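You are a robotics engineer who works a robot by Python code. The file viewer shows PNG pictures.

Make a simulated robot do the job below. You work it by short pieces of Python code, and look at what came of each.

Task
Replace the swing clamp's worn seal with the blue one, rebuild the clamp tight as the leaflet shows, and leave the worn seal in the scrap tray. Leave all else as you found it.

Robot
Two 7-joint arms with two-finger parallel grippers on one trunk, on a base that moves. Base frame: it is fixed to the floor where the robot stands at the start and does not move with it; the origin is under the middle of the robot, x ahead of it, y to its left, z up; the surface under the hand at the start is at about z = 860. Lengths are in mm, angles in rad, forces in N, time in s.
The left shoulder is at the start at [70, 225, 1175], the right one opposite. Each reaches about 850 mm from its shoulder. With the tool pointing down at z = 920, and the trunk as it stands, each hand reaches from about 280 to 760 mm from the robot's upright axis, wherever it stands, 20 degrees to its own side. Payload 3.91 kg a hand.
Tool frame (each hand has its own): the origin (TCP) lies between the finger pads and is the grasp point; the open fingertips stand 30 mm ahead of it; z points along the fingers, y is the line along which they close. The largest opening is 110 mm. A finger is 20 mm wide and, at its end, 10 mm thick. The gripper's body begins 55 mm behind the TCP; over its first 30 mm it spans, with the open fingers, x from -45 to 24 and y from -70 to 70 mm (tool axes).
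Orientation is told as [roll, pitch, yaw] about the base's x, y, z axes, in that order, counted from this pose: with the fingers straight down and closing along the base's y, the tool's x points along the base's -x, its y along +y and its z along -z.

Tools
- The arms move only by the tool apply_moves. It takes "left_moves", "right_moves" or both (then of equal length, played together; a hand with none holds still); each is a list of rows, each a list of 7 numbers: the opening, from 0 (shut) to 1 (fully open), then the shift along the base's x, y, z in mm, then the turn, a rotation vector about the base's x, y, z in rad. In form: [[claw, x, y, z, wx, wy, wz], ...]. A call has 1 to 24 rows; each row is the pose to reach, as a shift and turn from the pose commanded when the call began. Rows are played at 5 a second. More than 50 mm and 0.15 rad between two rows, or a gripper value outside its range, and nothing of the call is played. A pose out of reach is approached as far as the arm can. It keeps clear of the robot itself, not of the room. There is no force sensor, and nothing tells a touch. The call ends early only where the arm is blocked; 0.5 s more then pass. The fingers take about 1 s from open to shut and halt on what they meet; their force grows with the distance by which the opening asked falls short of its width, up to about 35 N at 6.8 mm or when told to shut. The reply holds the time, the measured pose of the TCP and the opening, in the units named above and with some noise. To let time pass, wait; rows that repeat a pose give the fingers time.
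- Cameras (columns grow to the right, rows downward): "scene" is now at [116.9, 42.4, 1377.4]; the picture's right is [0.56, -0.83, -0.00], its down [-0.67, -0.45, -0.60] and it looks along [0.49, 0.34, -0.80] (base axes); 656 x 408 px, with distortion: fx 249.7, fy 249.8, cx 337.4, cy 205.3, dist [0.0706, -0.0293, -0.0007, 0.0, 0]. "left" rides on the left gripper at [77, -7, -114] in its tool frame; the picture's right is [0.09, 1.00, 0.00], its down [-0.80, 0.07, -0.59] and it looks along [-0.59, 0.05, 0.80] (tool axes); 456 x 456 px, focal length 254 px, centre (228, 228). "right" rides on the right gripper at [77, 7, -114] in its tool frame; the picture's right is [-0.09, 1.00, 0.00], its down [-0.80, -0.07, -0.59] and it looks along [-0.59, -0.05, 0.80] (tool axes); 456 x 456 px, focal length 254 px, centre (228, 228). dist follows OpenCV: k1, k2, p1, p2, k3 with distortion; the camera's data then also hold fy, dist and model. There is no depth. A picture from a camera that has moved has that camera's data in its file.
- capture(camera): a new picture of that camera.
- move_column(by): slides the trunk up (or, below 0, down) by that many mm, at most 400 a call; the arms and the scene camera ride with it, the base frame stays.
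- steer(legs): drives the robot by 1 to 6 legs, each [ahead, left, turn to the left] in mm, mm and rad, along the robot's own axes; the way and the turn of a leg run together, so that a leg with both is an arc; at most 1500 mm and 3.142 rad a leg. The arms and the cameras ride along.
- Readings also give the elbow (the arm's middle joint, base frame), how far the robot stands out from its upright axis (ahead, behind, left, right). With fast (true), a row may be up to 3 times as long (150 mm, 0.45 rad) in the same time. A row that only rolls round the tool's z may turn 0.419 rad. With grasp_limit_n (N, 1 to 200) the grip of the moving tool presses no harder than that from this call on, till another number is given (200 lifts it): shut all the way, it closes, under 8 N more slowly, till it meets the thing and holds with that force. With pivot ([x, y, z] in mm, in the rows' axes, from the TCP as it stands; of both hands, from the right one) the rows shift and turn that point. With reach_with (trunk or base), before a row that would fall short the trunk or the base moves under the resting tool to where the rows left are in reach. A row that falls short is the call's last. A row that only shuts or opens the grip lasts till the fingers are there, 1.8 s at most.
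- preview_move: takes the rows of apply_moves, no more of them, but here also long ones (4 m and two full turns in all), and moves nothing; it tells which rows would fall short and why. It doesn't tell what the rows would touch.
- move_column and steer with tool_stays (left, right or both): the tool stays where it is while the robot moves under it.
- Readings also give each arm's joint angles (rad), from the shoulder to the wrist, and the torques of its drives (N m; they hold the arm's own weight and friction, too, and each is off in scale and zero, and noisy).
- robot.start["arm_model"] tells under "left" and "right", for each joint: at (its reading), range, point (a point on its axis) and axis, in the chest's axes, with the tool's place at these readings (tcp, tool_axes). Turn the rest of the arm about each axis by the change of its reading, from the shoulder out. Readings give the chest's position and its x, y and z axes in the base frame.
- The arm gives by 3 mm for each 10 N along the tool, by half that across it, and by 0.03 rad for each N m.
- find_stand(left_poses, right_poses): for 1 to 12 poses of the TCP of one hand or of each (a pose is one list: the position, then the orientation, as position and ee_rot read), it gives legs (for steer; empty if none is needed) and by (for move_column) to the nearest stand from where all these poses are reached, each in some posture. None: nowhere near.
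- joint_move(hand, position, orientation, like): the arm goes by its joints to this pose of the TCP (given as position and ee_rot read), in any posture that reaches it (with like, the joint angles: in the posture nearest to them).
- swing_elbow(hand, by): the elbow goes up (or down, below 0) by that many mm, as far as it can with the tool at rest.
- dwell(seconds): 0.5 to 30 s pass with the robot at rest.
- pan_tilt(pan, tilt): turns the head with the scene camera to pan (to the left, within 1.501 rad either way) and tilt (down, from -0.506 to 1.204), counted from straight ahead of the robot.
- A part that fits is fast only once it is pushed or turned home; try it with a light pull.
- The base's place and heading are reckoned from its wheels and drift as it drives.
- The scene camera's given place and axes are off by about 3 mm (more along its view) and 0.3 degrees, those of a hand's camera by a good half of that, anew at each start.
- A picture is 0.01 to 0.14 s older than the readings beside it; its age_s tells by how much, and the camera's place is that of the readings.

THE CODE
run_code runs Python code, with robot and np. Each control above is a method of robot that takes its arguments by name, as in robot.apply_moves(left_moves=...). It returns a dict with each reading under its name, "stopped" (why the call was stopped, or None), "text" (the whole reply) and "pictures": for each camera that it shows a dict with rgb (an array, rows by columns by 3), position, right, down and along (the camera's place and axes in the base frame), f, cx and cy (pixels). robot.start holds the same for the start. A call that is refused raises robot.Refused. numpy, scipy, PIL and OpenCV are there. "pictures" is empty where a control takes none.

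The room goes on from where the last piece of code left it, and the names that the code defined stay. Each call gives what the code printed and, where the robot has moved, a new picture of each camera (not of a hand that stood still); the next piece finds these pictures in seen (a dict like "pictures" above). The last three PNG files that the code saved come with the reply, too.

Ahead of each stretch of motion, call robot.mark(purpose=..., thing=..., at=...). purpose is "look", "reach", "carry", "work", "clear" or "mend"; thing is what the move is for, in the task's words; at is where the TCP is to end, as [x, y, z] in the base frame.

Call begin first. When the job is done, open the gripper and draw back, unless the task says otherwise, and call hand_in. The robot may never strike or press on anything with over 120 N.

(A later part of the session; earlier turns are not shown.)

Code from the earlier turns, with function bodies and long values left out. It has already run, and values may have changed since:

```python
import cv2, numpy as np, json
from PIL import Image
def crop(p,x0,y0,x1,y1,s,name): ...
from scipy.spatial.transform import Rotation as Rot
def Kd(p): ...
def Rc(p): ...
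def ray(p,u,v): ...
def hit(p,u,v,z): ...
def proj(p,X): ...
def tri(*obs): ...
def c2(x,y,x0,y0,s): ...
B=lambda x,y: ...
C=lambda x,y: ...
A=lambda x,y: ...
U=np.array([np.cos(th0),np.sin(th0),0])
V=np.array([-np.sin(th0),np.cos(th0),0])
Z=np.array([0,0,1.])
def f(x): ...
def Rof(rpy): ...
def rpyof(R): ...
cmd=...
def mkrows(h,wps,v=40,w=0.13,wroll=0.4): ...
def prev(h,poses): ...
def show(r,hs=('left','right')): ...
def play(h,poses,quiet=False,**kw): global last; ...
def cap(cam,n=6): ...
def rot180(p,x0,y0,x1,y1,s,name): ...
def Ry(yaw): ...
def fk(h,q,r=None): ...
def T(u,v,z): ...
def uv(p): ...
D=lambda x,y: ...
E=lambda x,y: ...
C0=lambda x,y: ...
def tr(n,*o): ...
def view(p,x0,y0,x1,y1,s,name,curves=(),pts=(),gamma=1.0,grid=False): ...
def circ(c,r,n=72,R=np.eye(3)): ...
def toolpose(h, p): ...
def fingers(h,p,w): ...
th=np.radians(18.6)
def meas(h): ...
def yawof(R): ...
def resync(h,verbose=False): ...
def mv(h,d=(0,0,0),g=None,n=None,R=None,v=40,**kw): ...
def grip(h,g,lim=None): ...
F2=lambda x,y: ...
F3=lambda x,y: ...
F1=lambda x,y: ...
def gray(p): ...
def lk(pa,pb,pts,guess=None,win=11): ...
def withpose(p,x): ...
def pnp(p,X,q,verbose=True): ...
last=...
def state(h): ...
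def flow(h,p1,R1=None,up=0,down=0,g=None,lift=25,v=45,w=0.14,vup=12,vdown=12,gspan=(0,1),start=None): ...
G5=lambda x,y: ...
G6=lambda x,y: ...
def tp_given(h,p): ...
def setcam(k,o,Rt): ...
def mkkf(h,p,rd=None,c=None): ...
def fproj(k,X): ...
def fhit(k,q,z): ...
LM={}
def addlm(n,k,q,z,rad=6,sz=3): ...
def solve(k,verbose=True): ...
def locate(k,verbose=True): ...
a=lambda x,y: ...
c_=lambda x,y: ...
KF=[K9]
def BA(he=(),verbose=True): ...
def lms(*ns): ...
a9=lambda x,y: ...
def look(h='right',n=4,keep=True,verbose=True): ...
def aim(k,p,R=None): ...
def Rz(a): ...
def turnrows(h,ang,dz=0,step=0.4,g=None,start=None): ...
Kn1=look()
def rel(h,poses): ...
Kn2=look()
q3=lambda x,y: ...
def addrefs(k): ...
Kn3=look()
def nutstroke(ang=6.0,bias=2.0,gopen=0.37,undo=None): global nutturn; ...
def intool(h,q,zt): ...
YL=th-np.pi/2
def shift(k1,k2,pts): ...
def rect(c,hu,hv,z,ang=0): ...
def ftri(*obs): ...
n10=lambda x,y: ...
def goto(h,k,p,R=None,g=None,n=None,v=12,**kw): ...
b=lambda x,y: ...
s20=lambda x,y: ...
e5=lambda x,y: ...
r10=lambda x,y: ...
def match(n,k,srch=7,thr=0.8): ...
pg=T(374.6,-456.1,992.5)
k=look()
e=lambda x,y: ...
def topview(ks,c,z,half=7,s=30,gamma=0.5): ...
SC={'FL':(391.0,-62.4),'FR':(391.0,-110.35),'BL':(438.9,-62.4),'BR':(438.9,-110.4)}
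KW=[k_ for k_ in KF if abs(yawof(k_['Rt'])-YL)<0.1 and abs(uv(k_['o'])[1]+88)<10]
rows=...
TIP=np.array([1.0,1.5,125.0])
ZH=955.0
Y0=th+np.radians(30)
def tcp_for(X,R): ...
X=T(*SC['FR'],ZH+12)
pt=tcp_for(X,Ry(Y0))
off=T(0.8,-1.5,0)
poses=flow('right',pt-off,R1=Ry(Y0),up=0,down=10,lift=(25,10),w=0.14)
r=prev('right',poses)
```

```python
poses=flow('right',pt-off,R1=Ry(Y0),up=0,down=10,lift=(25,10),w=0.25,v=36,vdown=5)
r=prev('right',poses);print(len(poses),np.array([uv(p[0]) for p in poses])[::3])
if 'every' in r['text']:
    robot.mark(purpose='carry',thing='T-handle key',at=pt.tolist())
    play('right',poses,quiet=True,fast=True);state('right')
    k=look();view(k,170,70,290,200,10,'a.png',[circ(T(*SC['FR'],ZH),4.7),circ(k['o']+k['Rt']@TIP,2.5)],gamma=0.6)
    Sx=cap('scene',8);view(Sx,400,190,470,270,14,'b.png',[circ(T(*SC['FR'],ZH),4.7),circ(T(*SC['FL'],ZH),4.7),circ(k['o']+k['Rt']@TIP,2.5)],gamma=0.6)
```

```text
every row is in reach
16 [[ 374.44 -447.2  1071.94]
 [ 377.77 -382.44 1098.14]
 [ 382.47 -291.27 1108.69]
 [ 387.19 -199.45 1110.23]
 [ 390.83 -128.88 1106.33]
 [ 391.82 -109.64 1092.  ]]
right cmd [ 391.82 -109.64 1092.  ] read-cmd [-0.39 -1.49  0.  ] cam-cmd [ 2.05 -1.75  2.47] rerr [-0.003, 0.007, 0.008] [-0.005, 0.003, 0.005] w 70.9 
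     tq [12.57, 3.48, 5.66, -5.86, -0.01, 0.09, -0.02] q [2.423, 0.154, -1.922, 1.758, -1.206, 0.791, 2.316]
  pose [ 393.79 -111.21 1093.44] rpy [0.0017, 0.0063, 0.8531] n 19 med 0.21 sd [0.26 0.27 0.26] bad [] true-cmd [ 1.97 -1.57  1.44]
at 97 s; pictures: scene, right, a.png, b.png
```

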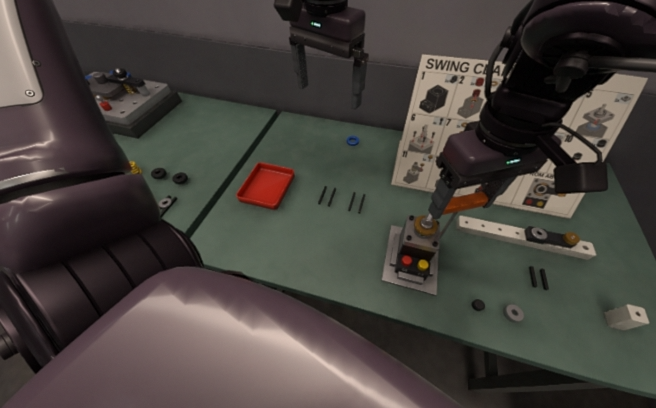

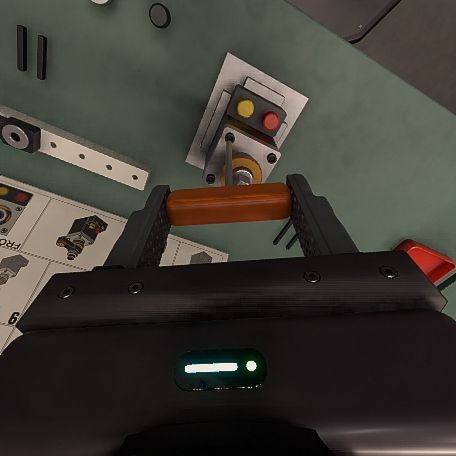

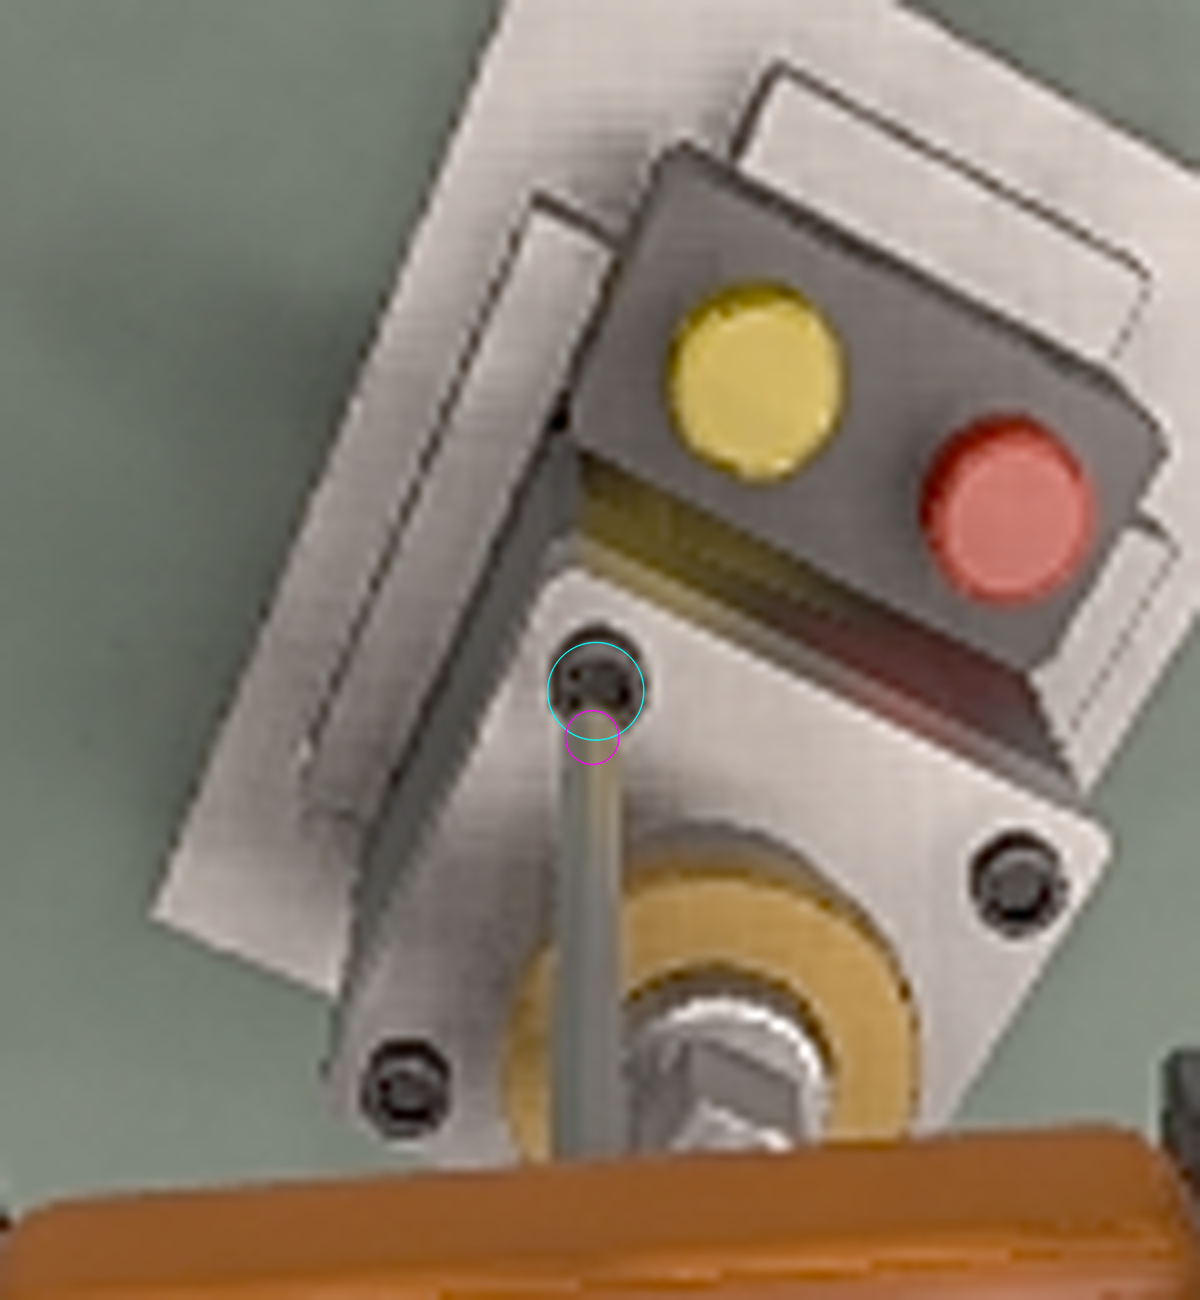

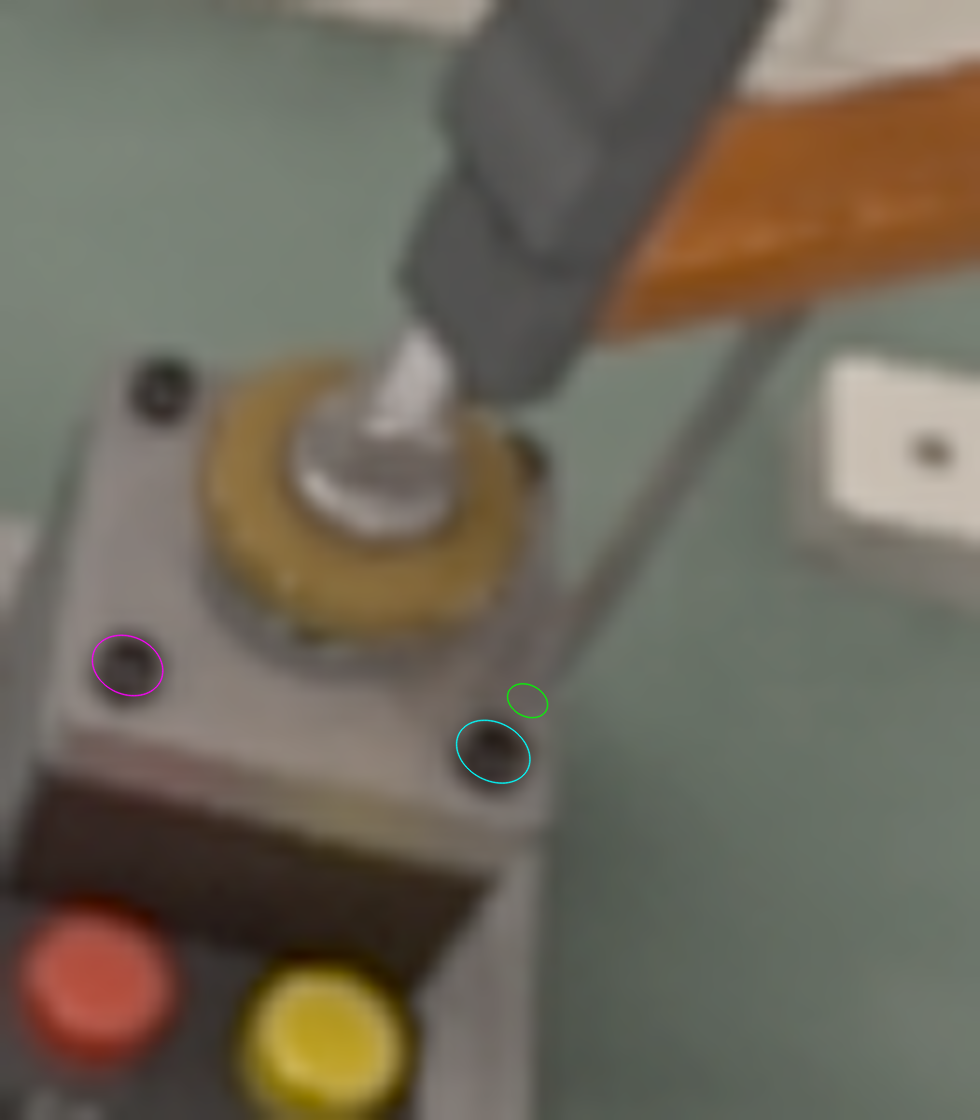

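```python
addrefs(k)
def tipof(k): return k['o']+k['Rt']@TIP
def tipgo(k,X,R,n=None,v=6,**kw): return goto('right',k,tcp_for(X,R),R,n=n,v=v,**kw)
def tipview(k,c,z,name):
    view(k,205,115,255,165,20,name,[circ(T(*c,z),4.7),circ(tipof(k),2.5)],gamma=0.55)
robot.mark(purpose='reach',thing='front right screw',at=tcp_for(T(*SC['FR'],ZH-2),Ry(Y0)).tolist())
tipgo(k,T(*SC['FR'],ZH+3.5),Ry(Y0));state('right');k=look(keep=False);print('tip',uv(tipof(k)))
tipview(k,SC['FR'],ZH,'a.png');view(k,205,115,255,165,20,'c.png',gamma=0.55)
Sx=cap('scene',8);view(Sx,420,220,460,260,24,'b.png',[circ(T(*SC['FR'],ZH),4.7),circ(tipof(k),2.5),np.array([tipof(k),tipof(k)+Z*60])],gamma=0.8)
```

```text
right cmd [ 390.65 -109.58 1082.06] read-cmd [ 0.18 -1.15 -0.56] cam-cmd [ 2.92 -0.39  0.62] rerr [-0.003, 0.005, 0.005] [-0.004, 0.003, 0.004] w 70.9 
     tq [11.97, 4.1, 5.82, -5.23, 0.11, -0.02, 0.01] q [2.398, 0.166, -1.915, 1.787, -1.194, 0.749, 2.349]
  pose [ 391.79 -110.99 1082.14] rpy [-0.0002, 0.0011, 0.845] n 18 med 0.22 sd [0.26 0.27 0.26] bad [] true-cmd [ 1.13 -1.41  0.08]
tip [ 390.07 -110.27  957.14]
at 99 s; pictures: scene, right, a.png, c.png, b.png
```

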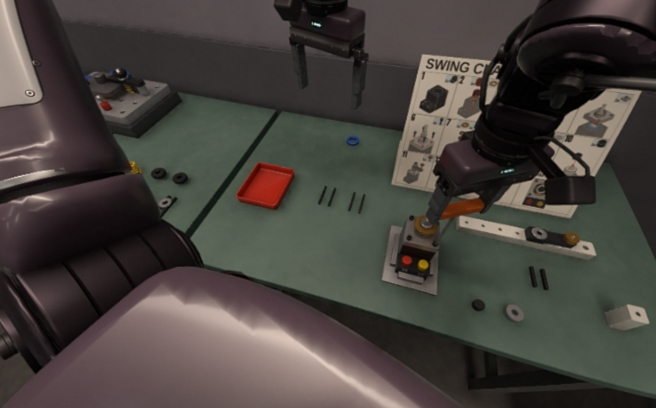

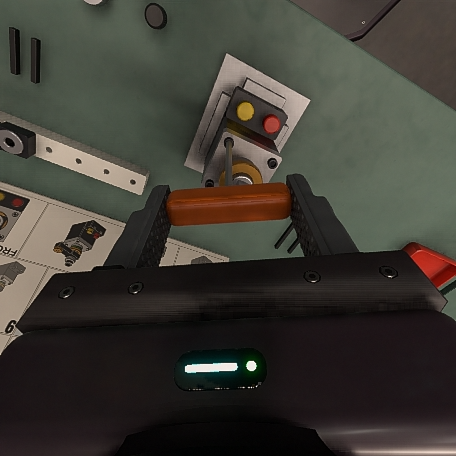

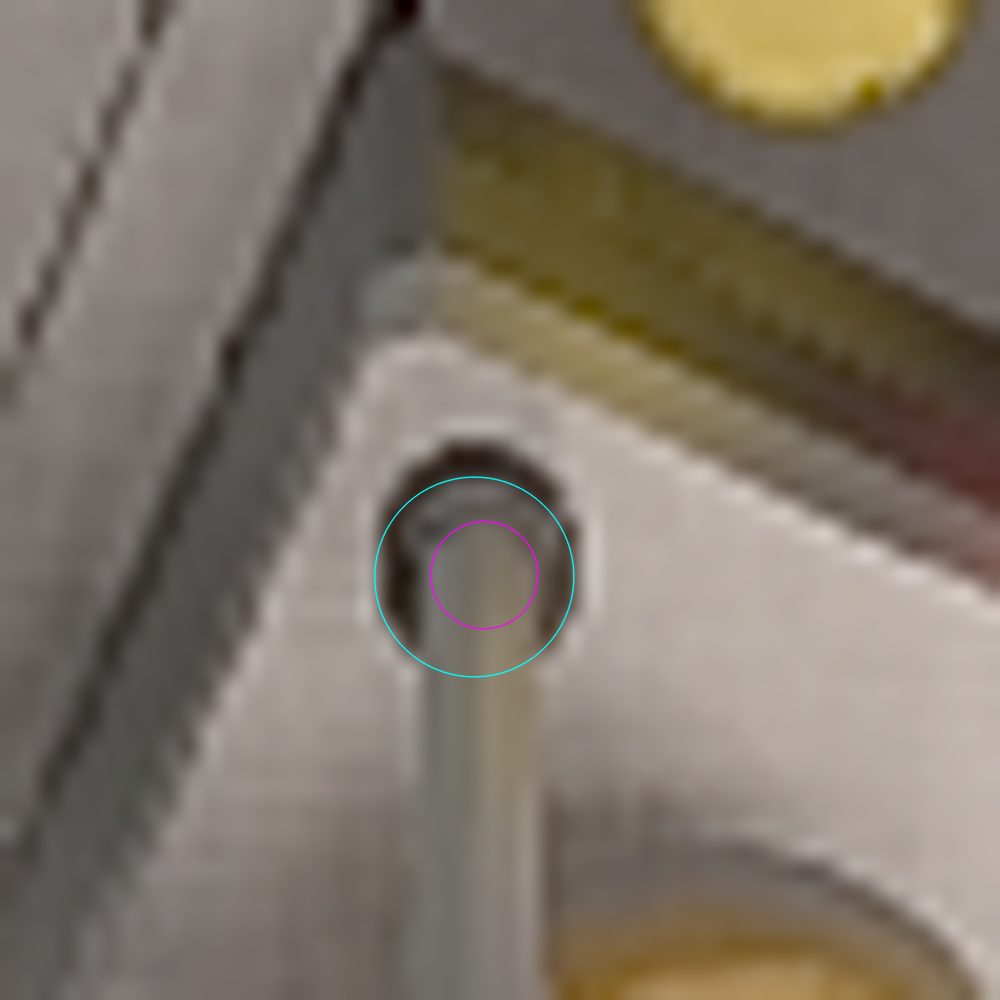

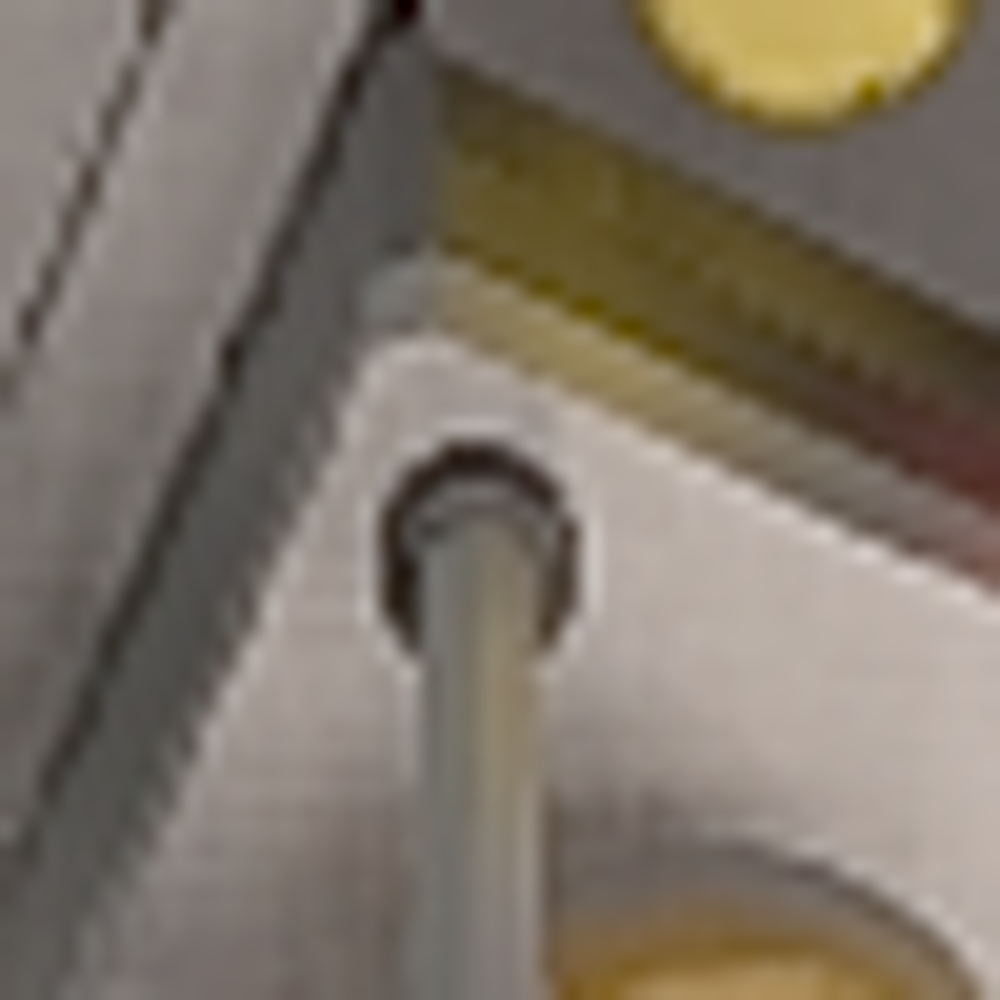

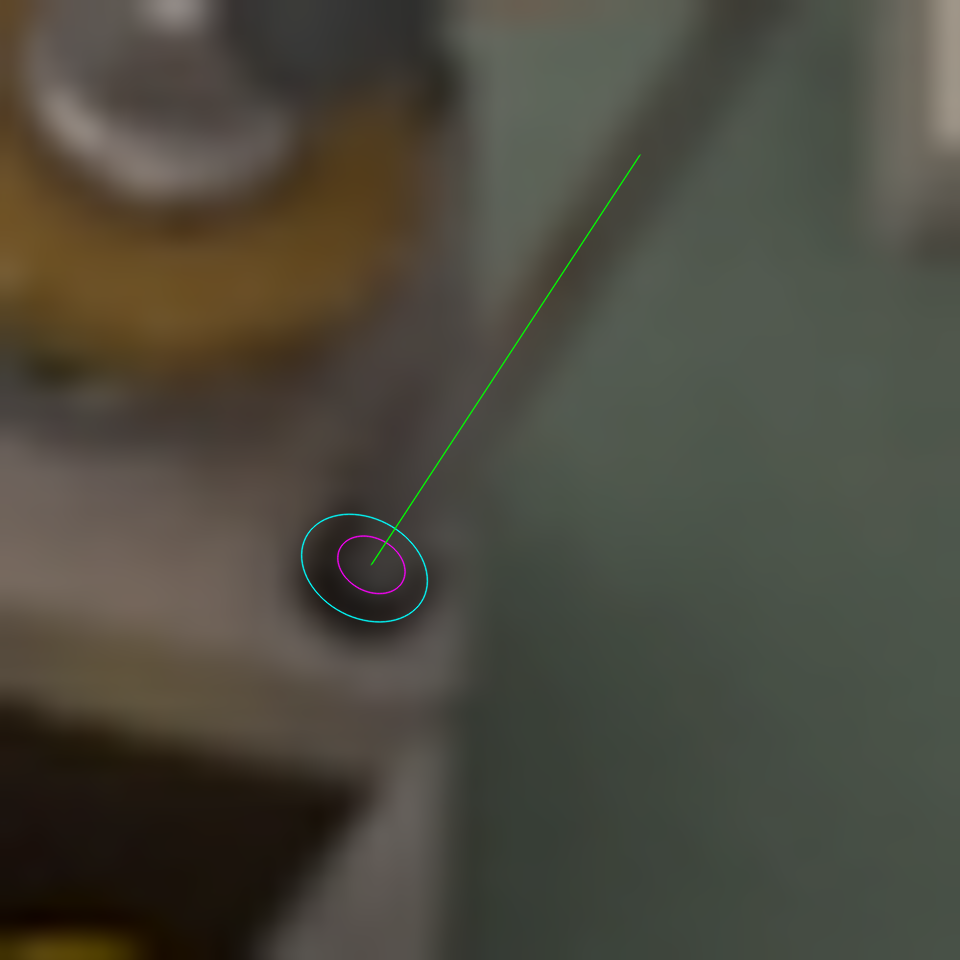

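```python
k0=k
def alongray(k,dz):
    r=tipof(k)-k['position'];return uv(r/abs(r[2])*dz)
d=alongray(k,3.5)*[0.8,0.8,1]+uv(-0.3*k['Rt'][:,1]);print(d)
mv('right',d,n=2);state('right');k=look(keep=False);print('tip',uv(tipof(k)))
tipview(k,SC['FR'],ZH,'a.png')
```

```text
[ 0.96  0.13 -3.5 ]
right cmd [ 391.61 -109.44 1078.56] read-cmd [ 0.1  -2.42  0.24] cam-cmd [ 1.77 -3.13  1.98] rerr [-0.002, 0.008, 0.003] [-0.003, 0.006, 0.001] w 70.9 
     tq [12.3, 3.37, 5.47, -5.93, -0.09, -0.17, -0.04] q [2.391, 0.166, -1.92, 1.785, -1.19, 0.747, 2.347]
  pose [ 392.57 -111.6  1079.7 ] rpy [0.0041, 0.0018, 0.8454] n 18 med 0.22 sd [0.25 0.26 0.26] bad [] true-cmd [ 0.96 -2.15  1.15]
tip [ 390.5  -110.47  954.71]
at 100 s; pictures: scene, a.png
```

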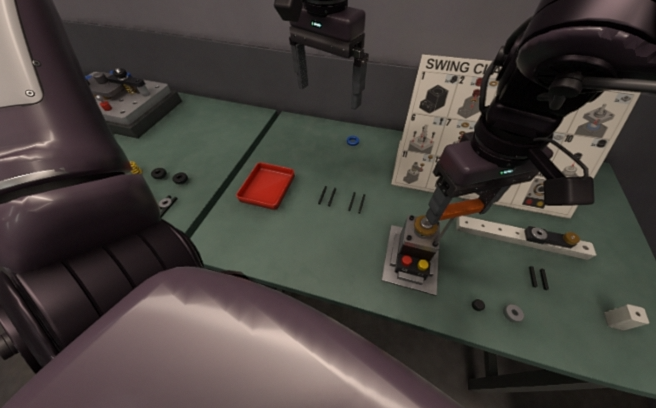

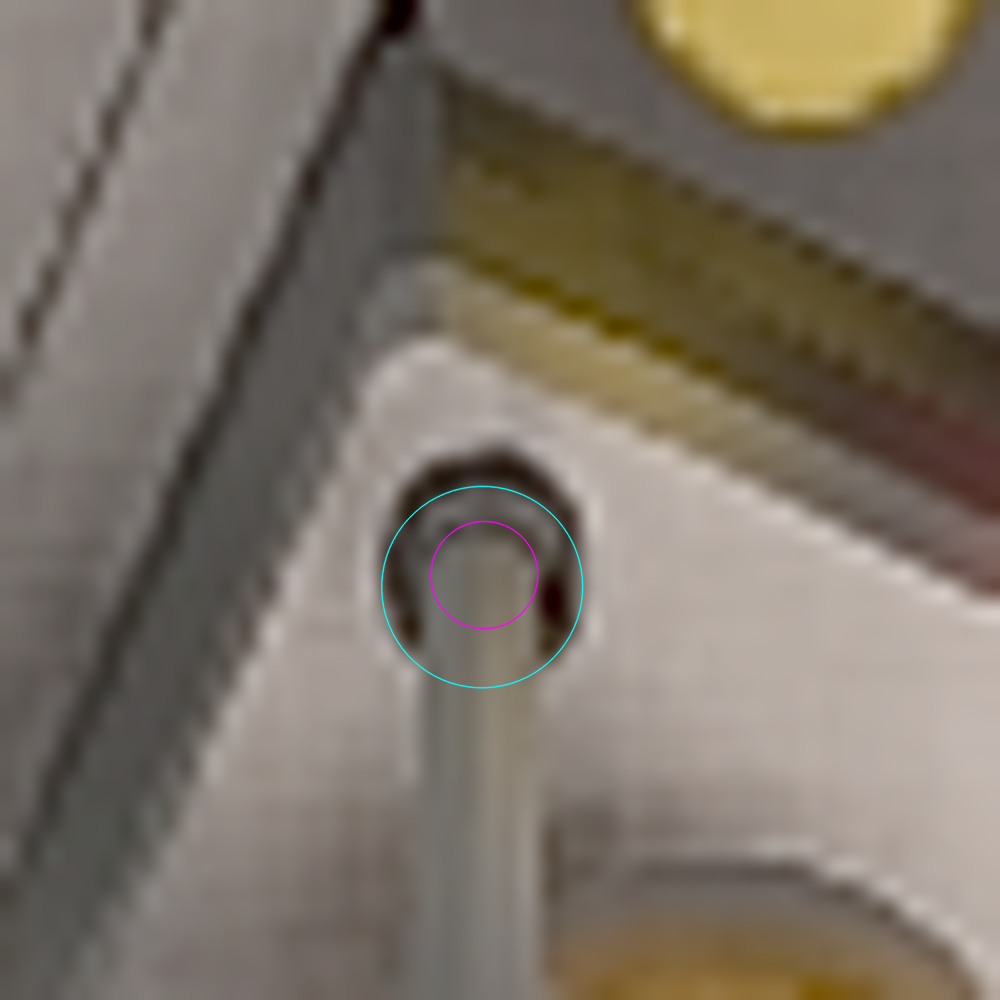

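```python
mv('right',(0,0,-2.5),n=1);state('right');k=look(keep=False);print('tip',uv(tipof(k)))
view(k,205,115,255,165,20,'a.png',gamma=0.55)
```

```text
right cmd [ 391.61 -109.44 1076.06] read-cmd [-0.12 -1.82  1.44] cam-cmd [ 1.61 -1.57  3.73] rerr [-0.005, 0.008, 0.001] [-0.004, 0.006, 0.002] w 70.9 
     tq [12.09, 3.27, 5.01, -5.05, 0.01, -0.19, 0.02] q [2.389, 0.162, -1.92, 1.782, -1.192, 0.745, 2.347]
  pose [ 392.6  -111.15 1078.88] rpy [0.0023, 0.0028, 0.8443] n 18 med 0.21 sd [0.25 0.27 0.26] bad [] true-cmd [ 0.99 -1.71  2.83]
tip [ 390.54 -110.28  953.89]
at 100 s; pictures: scene, a.png
```

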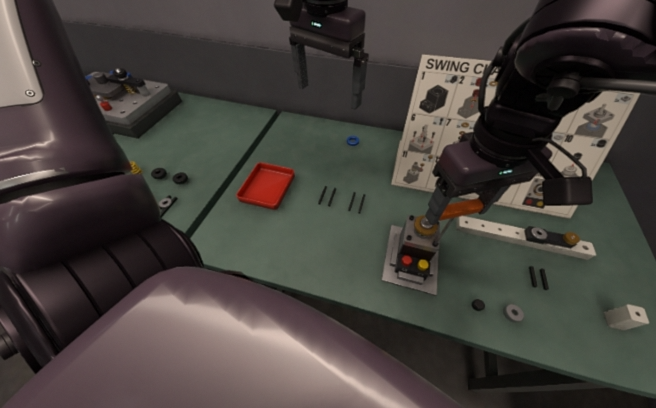

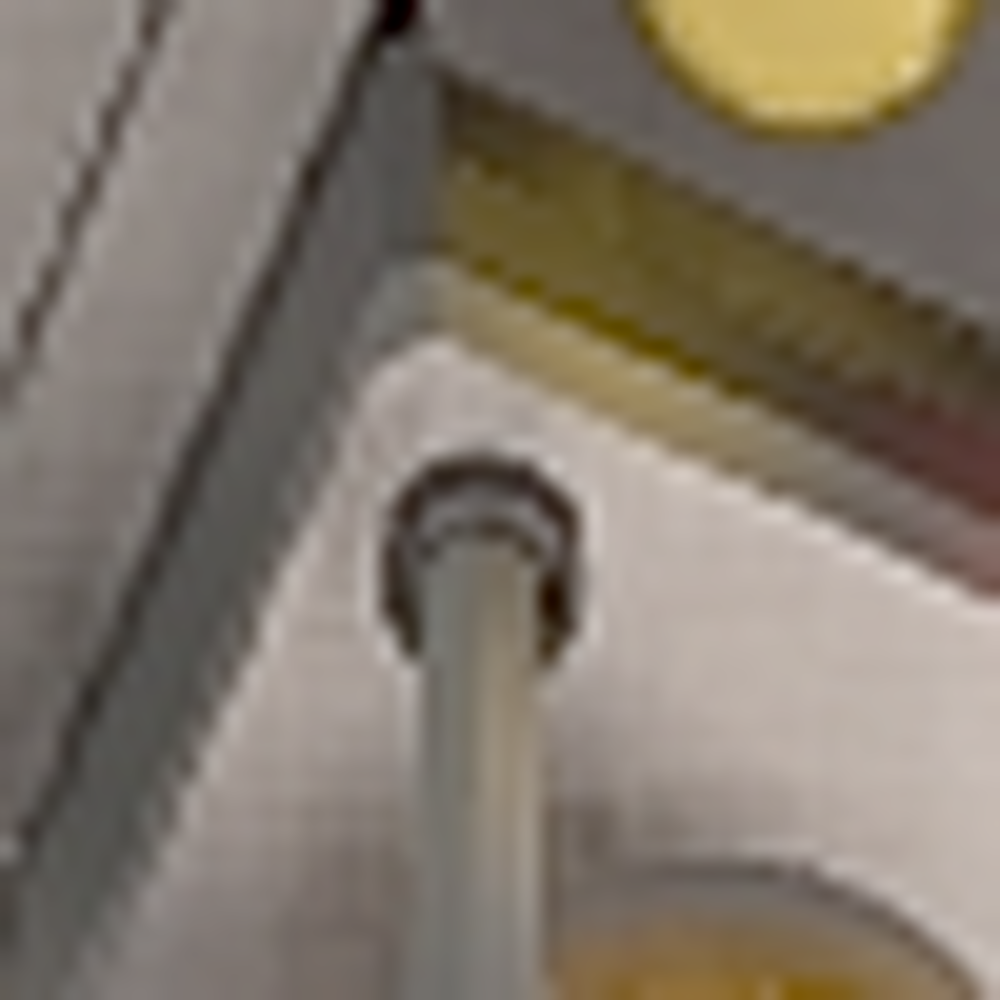

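```python
robot.mark(purpose='work',thing='front right screw',at=k['o'].tolist())
play('right',turnrows('right',0.7,step=0.18),quiet=True);state('right');k=look(keep=False);print('tip',uv(tipof(k)))
view(k,205,115,255,165,20,'a.png',gamma=0.55)
```

```text
right cmd [ 391.61 -109.44 1076.06] read-cmd [-0.06 -1.    0.94] cam-cmd [-0.88 -1.14  4.78] rerr [-0.001, 0.002, 0.003] [0.001, -0.0, 0.004] w 70.9 
     tq [10.52, 2.87, 3.36, -5.23, -0.07, -0.46, -0.02] q [2.48, 0.138, -2.012, 1.812, -1.045, 0.798, 1.712]
  pose [ 391.27 -110.29 1079.24] rpy [-0.0038, -0.0032, 1.5444] n 15 med 0.25 sd [0.27 0.25 0.25] bad ['red'] true-cmd [-0.34 -0.85  3.19]
tip [ 390.1  -110.51  954.23]
at 101 s; pictures: scene, right, a.png
```

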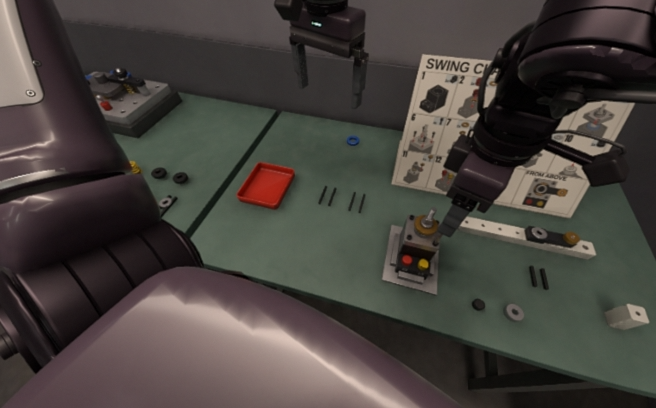

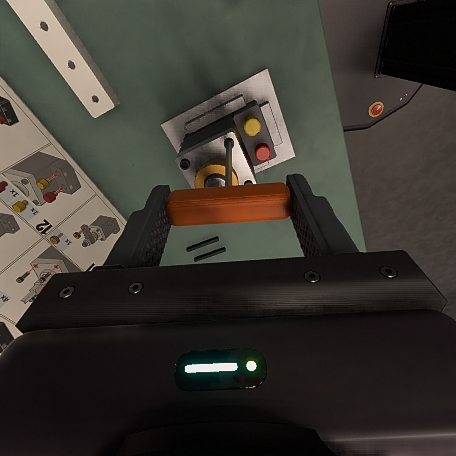

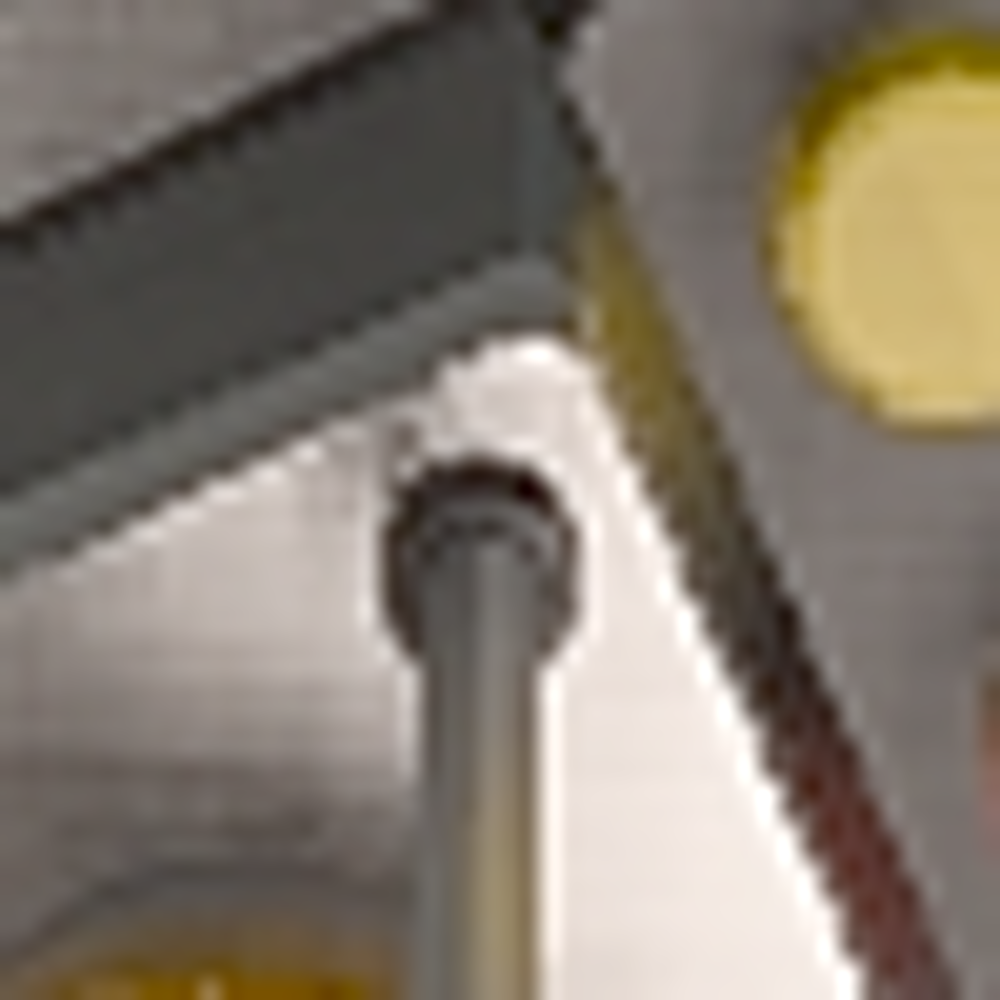

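```python
addrefs(k)
ks=[]
for a_ in(1.6,1.5,1.436):
    r=play('right',turnrows('right',a_,dz=a_*0.8/2/np.pi+(0.3 if a_==1.6 else 0),step=0.41),quiet=True);state('right');k=look(keep=False);print('tip',uv(tipof(k)));ks.append(k)
    if r['stopped']: break
Image.fromarray(np.hstack([cv2.resize((255*(k['rgb'][120:165,210:250]/255.)**0.55).astype(np.uint8),None,fx=11,fy=11,interpolation=cv2.INTER_CUBIC) for k in ks])).save('a.png')
```

```text
right cmd [ 391.61 -109.44 1076.56] read-cmd [ 0.13 -1.38  0.64] cam-cmd [-0.48  0.53  3.47] rerr [0.003, 0.011, 0.001] [0.007, 0.014, -0.001] w 70.9 
     tq [10.09, 4.55, 2.5, -6.07, -0.47, -0.93, 0.04] q [2.613, 0.087, -2.164, 1.845, -0.789, 0.88, 0.229]
  pose [ 391.36 -110.09 1079.25] rpy [-0.0066, -0.0078, -3.1389] n 6 med 0.28 sd [0.29 0.31 0.49] bad ['pFL'] true-cmd [-0.25 -0.64  2.69]
tip [ 391.17 -110.73  954.23]
right cmd [ 391.61 -109.44 1076.75] read-cmd [-0.5  -1.38  0.65] cam-cmd [-1.32 -1.77  3.5 ] rerr [-0.002, 0.013, 0.003] [-0.004, 0.015, 0.003] w 70.9 
     tq [10.17, 3.88, 2.68, -6.38, -0.14, -0.81, -0.02] q [2.623, 0.077, -2.175, 1.843, -0.773, 0.89, -1.265]
  pose [ 390.37 -110.44 1079.12] rpy [-0.0077, -0.0016, -1.6391] n 8 med 0.18 sd [0.31 0.29 0.35] bad [] true-cmd [-1.24 -0.99  2.37]
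tip [ 391.17 -109.9   954.11]
right cmd [ 391.61 -109.44 1076.93] read-cmd [-0.88 -2.2   2.37] cam-cmd [-0.22 -2.85  3.91] rerr [-0.009, 0.012, 0.003] [-0.009, 0.011, 0.001] w 70.9 
     tq [9.84, 4.34, 2.47, -6.8, 0.02, -0.81, -0.04] q [2.693, 0.035, -2.25, 1.854, -0.632, 0.925, -2.634]
  pose [ 391.39 -111.41 1079.6 ] rpy [-0.0049, 0.0047, -0.2024] n 15 med 0.11 sd [0.26 0.22 0.25] bad ['sBL'] true-cmd [-0.22 -1.97  2.67]
tip [ 390.46 -109.85  954.6 ]
at 105 s; pictures: scene, right, a.png
```

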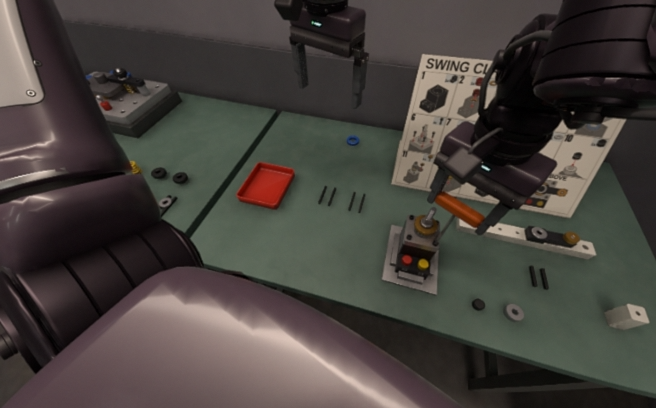

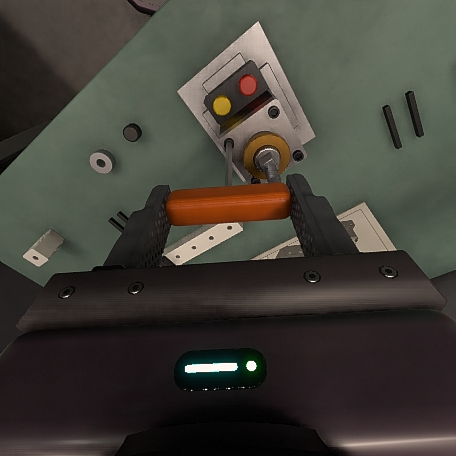

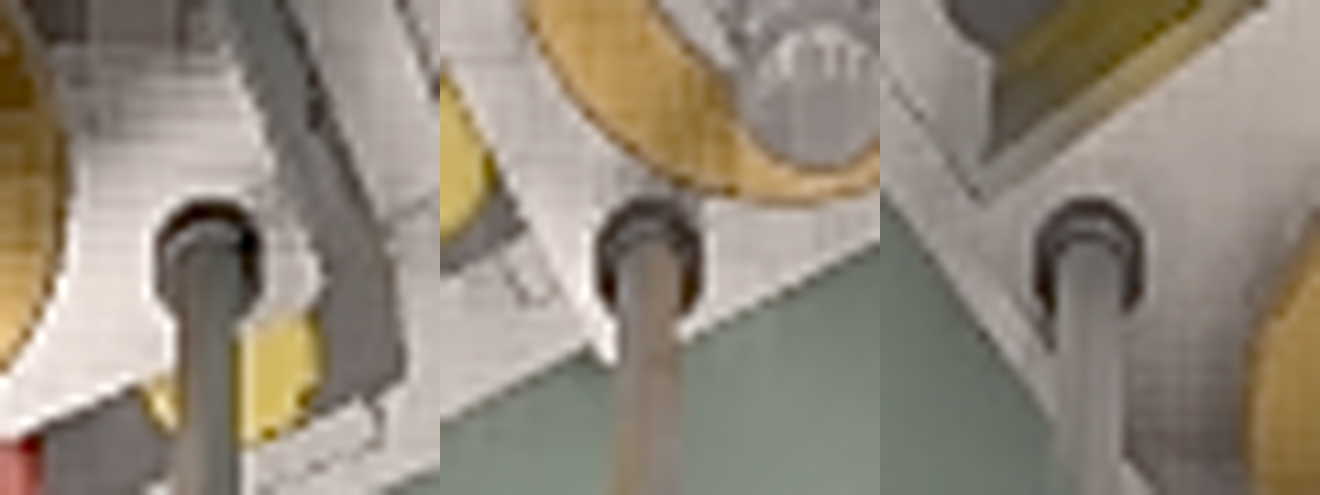

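```python
for k in ks: KF.append(k);addrefs(k)
TIP=np.array([0.4,1.4,127.0]);SC['FR']=(390.8,-110.3)
for n in('sFR','sFL','sBL','sBR'): LM[n]['on']=False
STK=np.radians(300);PIT=0.8
turned={n:0. for n in SC};turned['FR']=STK;zs={'FR':ks[-1]['o'][2]}
def seat(n,R,zexp,press=2.0,tol=0.45,verbose=True):
    """key hovers over screw n: line up, go in; zexp = tool z when bottomed"""
    for it in range(3):
        k=look(keep=False,verbose=False,n=2);e=T(*SC[n],0)-tipof(k);e[2]=0
        if verbose: print('   hover tip',uv(tipof(k)),'err',uv(e)[:2],'n',len(k['obs']),end=';')
        if np.linalg.norm(e)<1.3 or it==2: break
        c=cmd['right'];play('right',[(c['p']+e,c['R'],0)],quiet=True)
    c=cmd['right'];p=c['p']+e;dz=(zexp-press)-k['o'][2]
    zmouth=(zexp+3.6)-k['o'][2]
    rows=[(p+Z*min(0,zmouth),c['R'],0)] if np.linalg.norm(e)>tol or zmouth<-2 else []
    rows+=[(p+Z*(min(0,zmouth)+dz)/2,c['R'],0),(p+Z*dz,c['R'],0)]
    play('right',rows,quiet=True);k2=look(keep=False,verbose=False,n=2)
    if verbose: print(' seated z %.2f (exp %.2f)'%(k2['o'][2],zexp),'tip',uv(tipof(k2)),'z-cmd %.2f'%(k2['o'][2]-k2['cmd'][0][2]),'free %.2f'%(k['o'][2]-k['cmd'][0][2]))
    return k2
def windback(ang,up=7.0):
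    c=cmd['right'];s=dict(p=c['p']+Z*up,R=c['R'],g=0)
    return play('right',[(c['p']+Z*up*0.6,c['R'],0),(s['p'],c['R'],0)]+turnrows('right',ang,step=0.41,start=s),quiet=True)
NAMES={'FR':'front right screw','FL':'front left screw','BL':'rear left screw','BR':'rear right screw'}
def loosen(n,back=True):
    robot.mark(purpose='work',thing=NAMES[n],at=T(*SC[n],zs[n]).tolist())
    if back: windback(-STK)
    k0=seat(n,None,zs[n])
    if k0['o'][2]>zs[n]+1.2: print('not seated');return k0,None
    r=play('right',turnrows('right',STK,dz=STK*PIT/2/np.pi,step=0.41),quiet=True)
    k=look(keep=False,verbose=False,n=3);turned[n]+=STK;zs[n]=k['o'][2]
    print(n,'turns %.2f'%(turned[n]/2/np.pi),'z %.2f'%k['o'][2],'rise %.2f'%(k['o'][2]-k0['o'][2]),'tip',uv(tipof(k)),'z-cmd %.2f'%(k['o'][2]-k['cmd'][0][2]),'n',len(k['obs']),'q7',last['right_joint angles'][6])
    return k0,k
def strip(ks,name='a.png',box=(210,120,250,165),s=9):
    Image.fromarray(np.hstack([cv2.resize((255*(k['rgb'][box[1]:box[3],box[0]:box[2]]/255.)**0.55).astype(np.uint8),None,fx=s,fy=s,interpolation=cv2.INTER_CUBIC) for k in ks if k is not None])).save(name)
res=loosen('FR');strip(res,s=14)
```

```text
hover tip [ 391.17 -110.38  956.5 ] err [-0.37  0.08] n 16; seated z 1079.72 (exp 1079.60) tip [ 390.83 -110.03  952.72] z-cmd 1.68 free -0.43
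FR turns 1.67 z 1080.41 rise 0.69 tip [ 391.09 -110.3   953.41] z-cmd 1.70 n 13 q7 -2.672
at 112 s; pictures: scene, a.png
```

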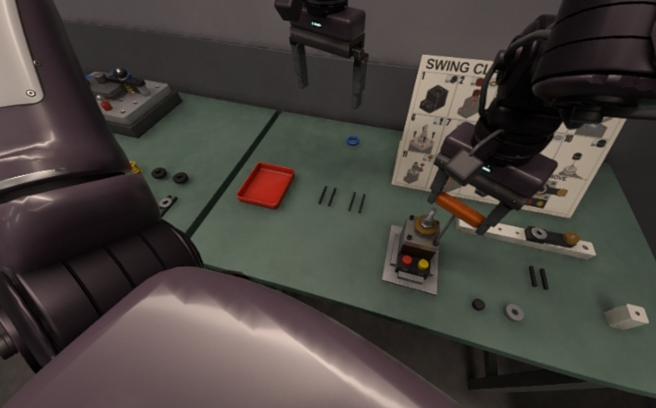

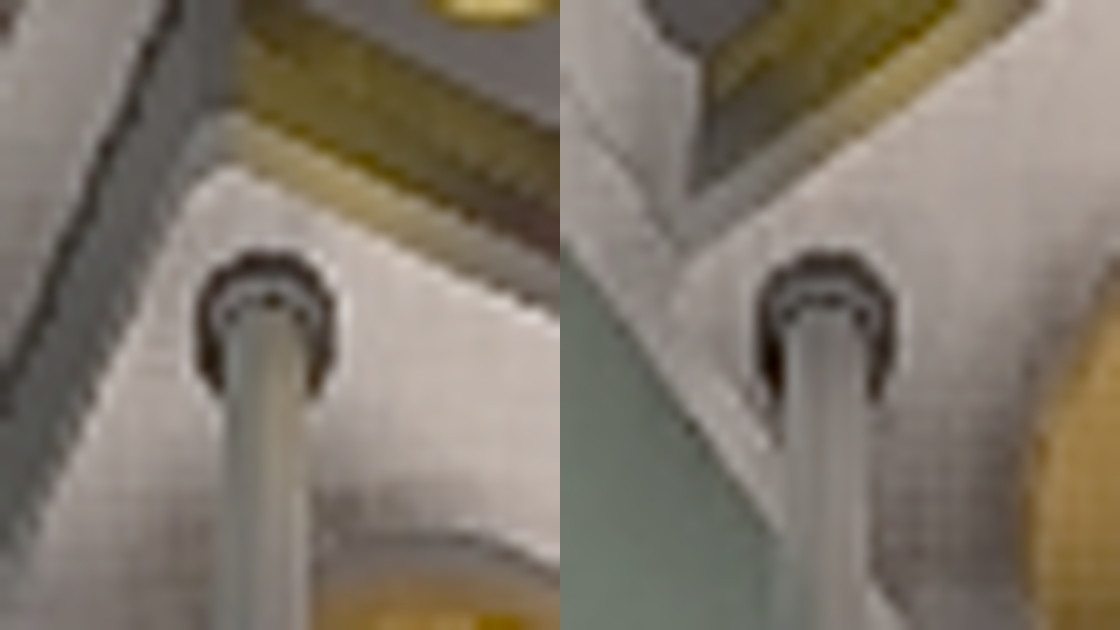

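```python
def windback(ang,up=7.8):
    c=cmd['right'];s=dict(p=c['p']+Z*up,R=c['R'],g=0)
    return play('right',[(c['p']+Z*up*0.6,c['R'],0),(s['p'],c['R'],0)]+turnrows('right',ang,step=0.41,start=s),quiet=True)
out=[]
for i in range(4):
    zb=zs['FR'];res=loosen('FR');out+=[res[1]]
    if res[1] is None or zs['FR']-zb<0.3: break
strip(out,s=8)
```

```text
hover tip [ 391.55 -110.48  959.72] err [-0.75  0.18] n 16; seated z 1080.65 (exp 1080.41) tip [ 390.85 -109.9   953.66] z-cmd 2.46 free 0.21
FR turns 2.50 z 1081.34 rise 0.68 tip [ 391.05 -110.28  954.34] z-cmd 2.48 n 13 q7 -2.649
   hover tip [ 390.64 -110.19  961.  ] err [ 0.16 -0.11] n 16; seated z 1081.41 (exp 1081.34) tip [ 391.02 -109.86  954.41] z-cmd 3.41 free 1.34
FR turns 3.33 z 1082.25 rise 0.85 tip [ 391.12 -110.27  955.25] z-cmd 3.59 n 13 q7 -2.649
   hover tip [ 390.87 -110.42  960.23] err [-0.07  0.12] n 16; seated z 1082.38 (exp 1082.25) tip [ 390.83 -109.88  955.38] z-cmd 2.91 free 0.77
FR turns 4.17 z 1082.81 rise 0.43 tip [ 391.43 -109.85  955.82] z-cmd 2.67 n 13 q7 -2.63
   hover tip [ 390.79 -110.2   961.25] err [ 0.01 -0.1 ] n 16; seated z 1083.01 (exp 1082.81) tip [ 391.08 -110.23  956.01] z-cmd 2.50 free 0.31
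FR turns 5.00 z 1082.90 rise -0.11 tip [ 391.61 -109.89  955.9 ] z-cmd 1.72 n 13 q7 -2.635
at 141 s; pictures: scene, a.png
```

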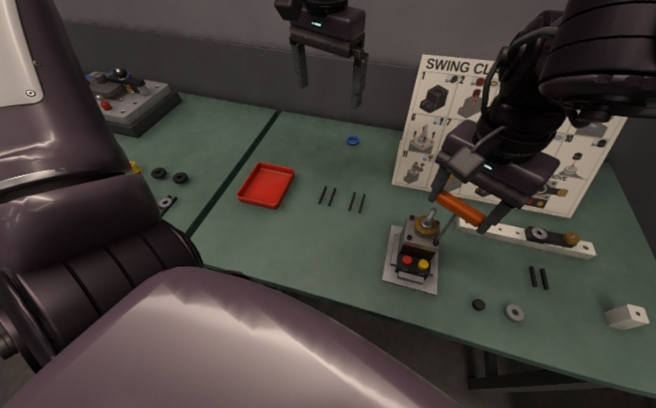

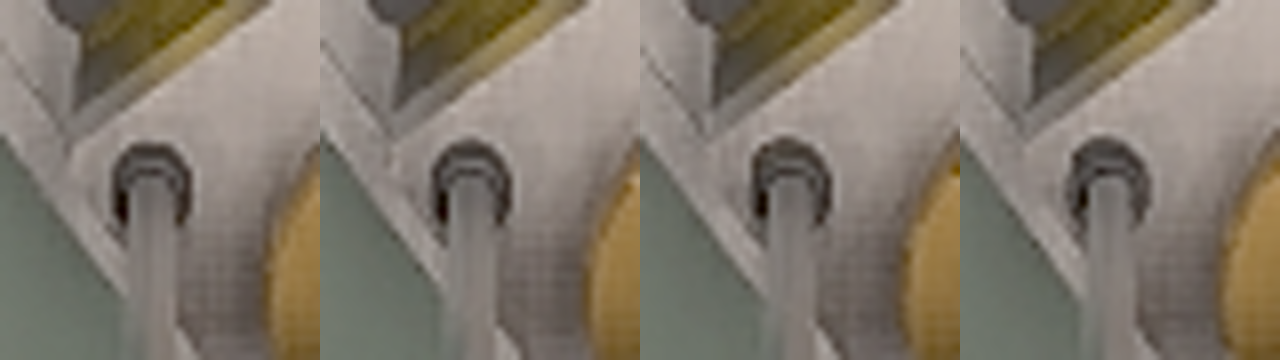

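```python
PIT=1.0
SC.update(FL=(390.9,-62.3),BL=(438.85,-62.3),BR=(438.8,-110.3))
CC=np.array([414.85,-86.3])
def transfer(n0,n1,ang,ztool,clear=1093.5,bulge=11):
    """key from screw n0 to hover over n1 (tool z = ztool), turning by ang on the way"""
    c=cmd['right'];k=look(keep=False,verbose=False,n=1);off=k['o']-c['p'];off[2]=0.4
    up=[(c['p']+Z*(clear-off[2]-c['p'][2])*s,c['R'],0) for s in(0.5,1)]
    ax=-c['R'][:,2];N=max(8,int(np.ceil(abs(ang)/0.41)));rows=[]
    a=np.array(SC[n0]);b=np.array(SC[n1]);m=(a+b)/2-CC
    if np.linalg.norm(m)<5: m=np.array([(b-a)[1],-(b-a)[0]]);m=m if m[0]<0 else -m;bulge=36
    m=m/np.linalg.norm(m)
    Re=Rot.from_rotvec(ax*ang).as_matrix()@c['R']
    pe=tcp_for(T(*b,0),Re)-HOV[np.sign(ang)];pe[2]=up[-1][0][2];p0=up[-1][0]
    for i in range(1,N+1):
        s=i/N;e=s-0.5*np.sin(2*np.pi*s)/(2*np.pi)
        rows.append((p0+(pe-p0)*e+T(*m,0)*bulge*np.sin(np.pi*e)**0.8 if i<N else pe,Rot.from_rotvec(ax*ang*s).as_matrix()@c['R'],0))
    pl=pe.copy();pl[2]=ztool-0.4
    robot.mark(purpose='reach',thing=NAMES[n1],at=T(*b,ztool).tolist())
    return play('right',up+rows+[(pl,Re,0)],quiet=True,fast=True)
k0=res[0];c0=k0['cmd']
HOV={-1.0:T(*SC['FR'],0)-(c0[0]+c0[1]@TIP)};HOV[-1.0][2]=0;print(uv(HOV[-1.0]))
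zs['FL']=1079.0
transfer('FR','FL',-STK,1087);state('right')
k=look();print('tip',uv(tipof(k)));tipview(k,SC['FL'],ZH,'a.png');view(k,170,70,290,200,9,'b.png',gamma=0.6)
```

```text
[ 0.44 -2.26  0.  ]
right cmd [ 390.69  -61.27 1086.6 ] read-cmd [ 0.36 -1.58  0.2 ] cam-cmd [ 1.92 -0.78  2.83] rerr [-0.002, 0.008, 0.005] [-0.0, 0.003, 0.007] w 70.9 
     tq [12.52, 4.63, 5.75, -5.74, -0.05, 0.12, -0.04] q [2.382, 0.045, -1.85, 1.703, -1.206, 0.768, 2.412]
  pose [ 392.1   -62.68 1087.55] rpy [0.0033, -0.0024, 0.8482] n 13 med 0.15 sd [0.32 0.28 0.31] bad [] true-cmd [ 1.4  -1.41  0.95]
tip [391.09 -61.15 960.56]
at 145 s; pictures: scene, right, a.png, b.png
```

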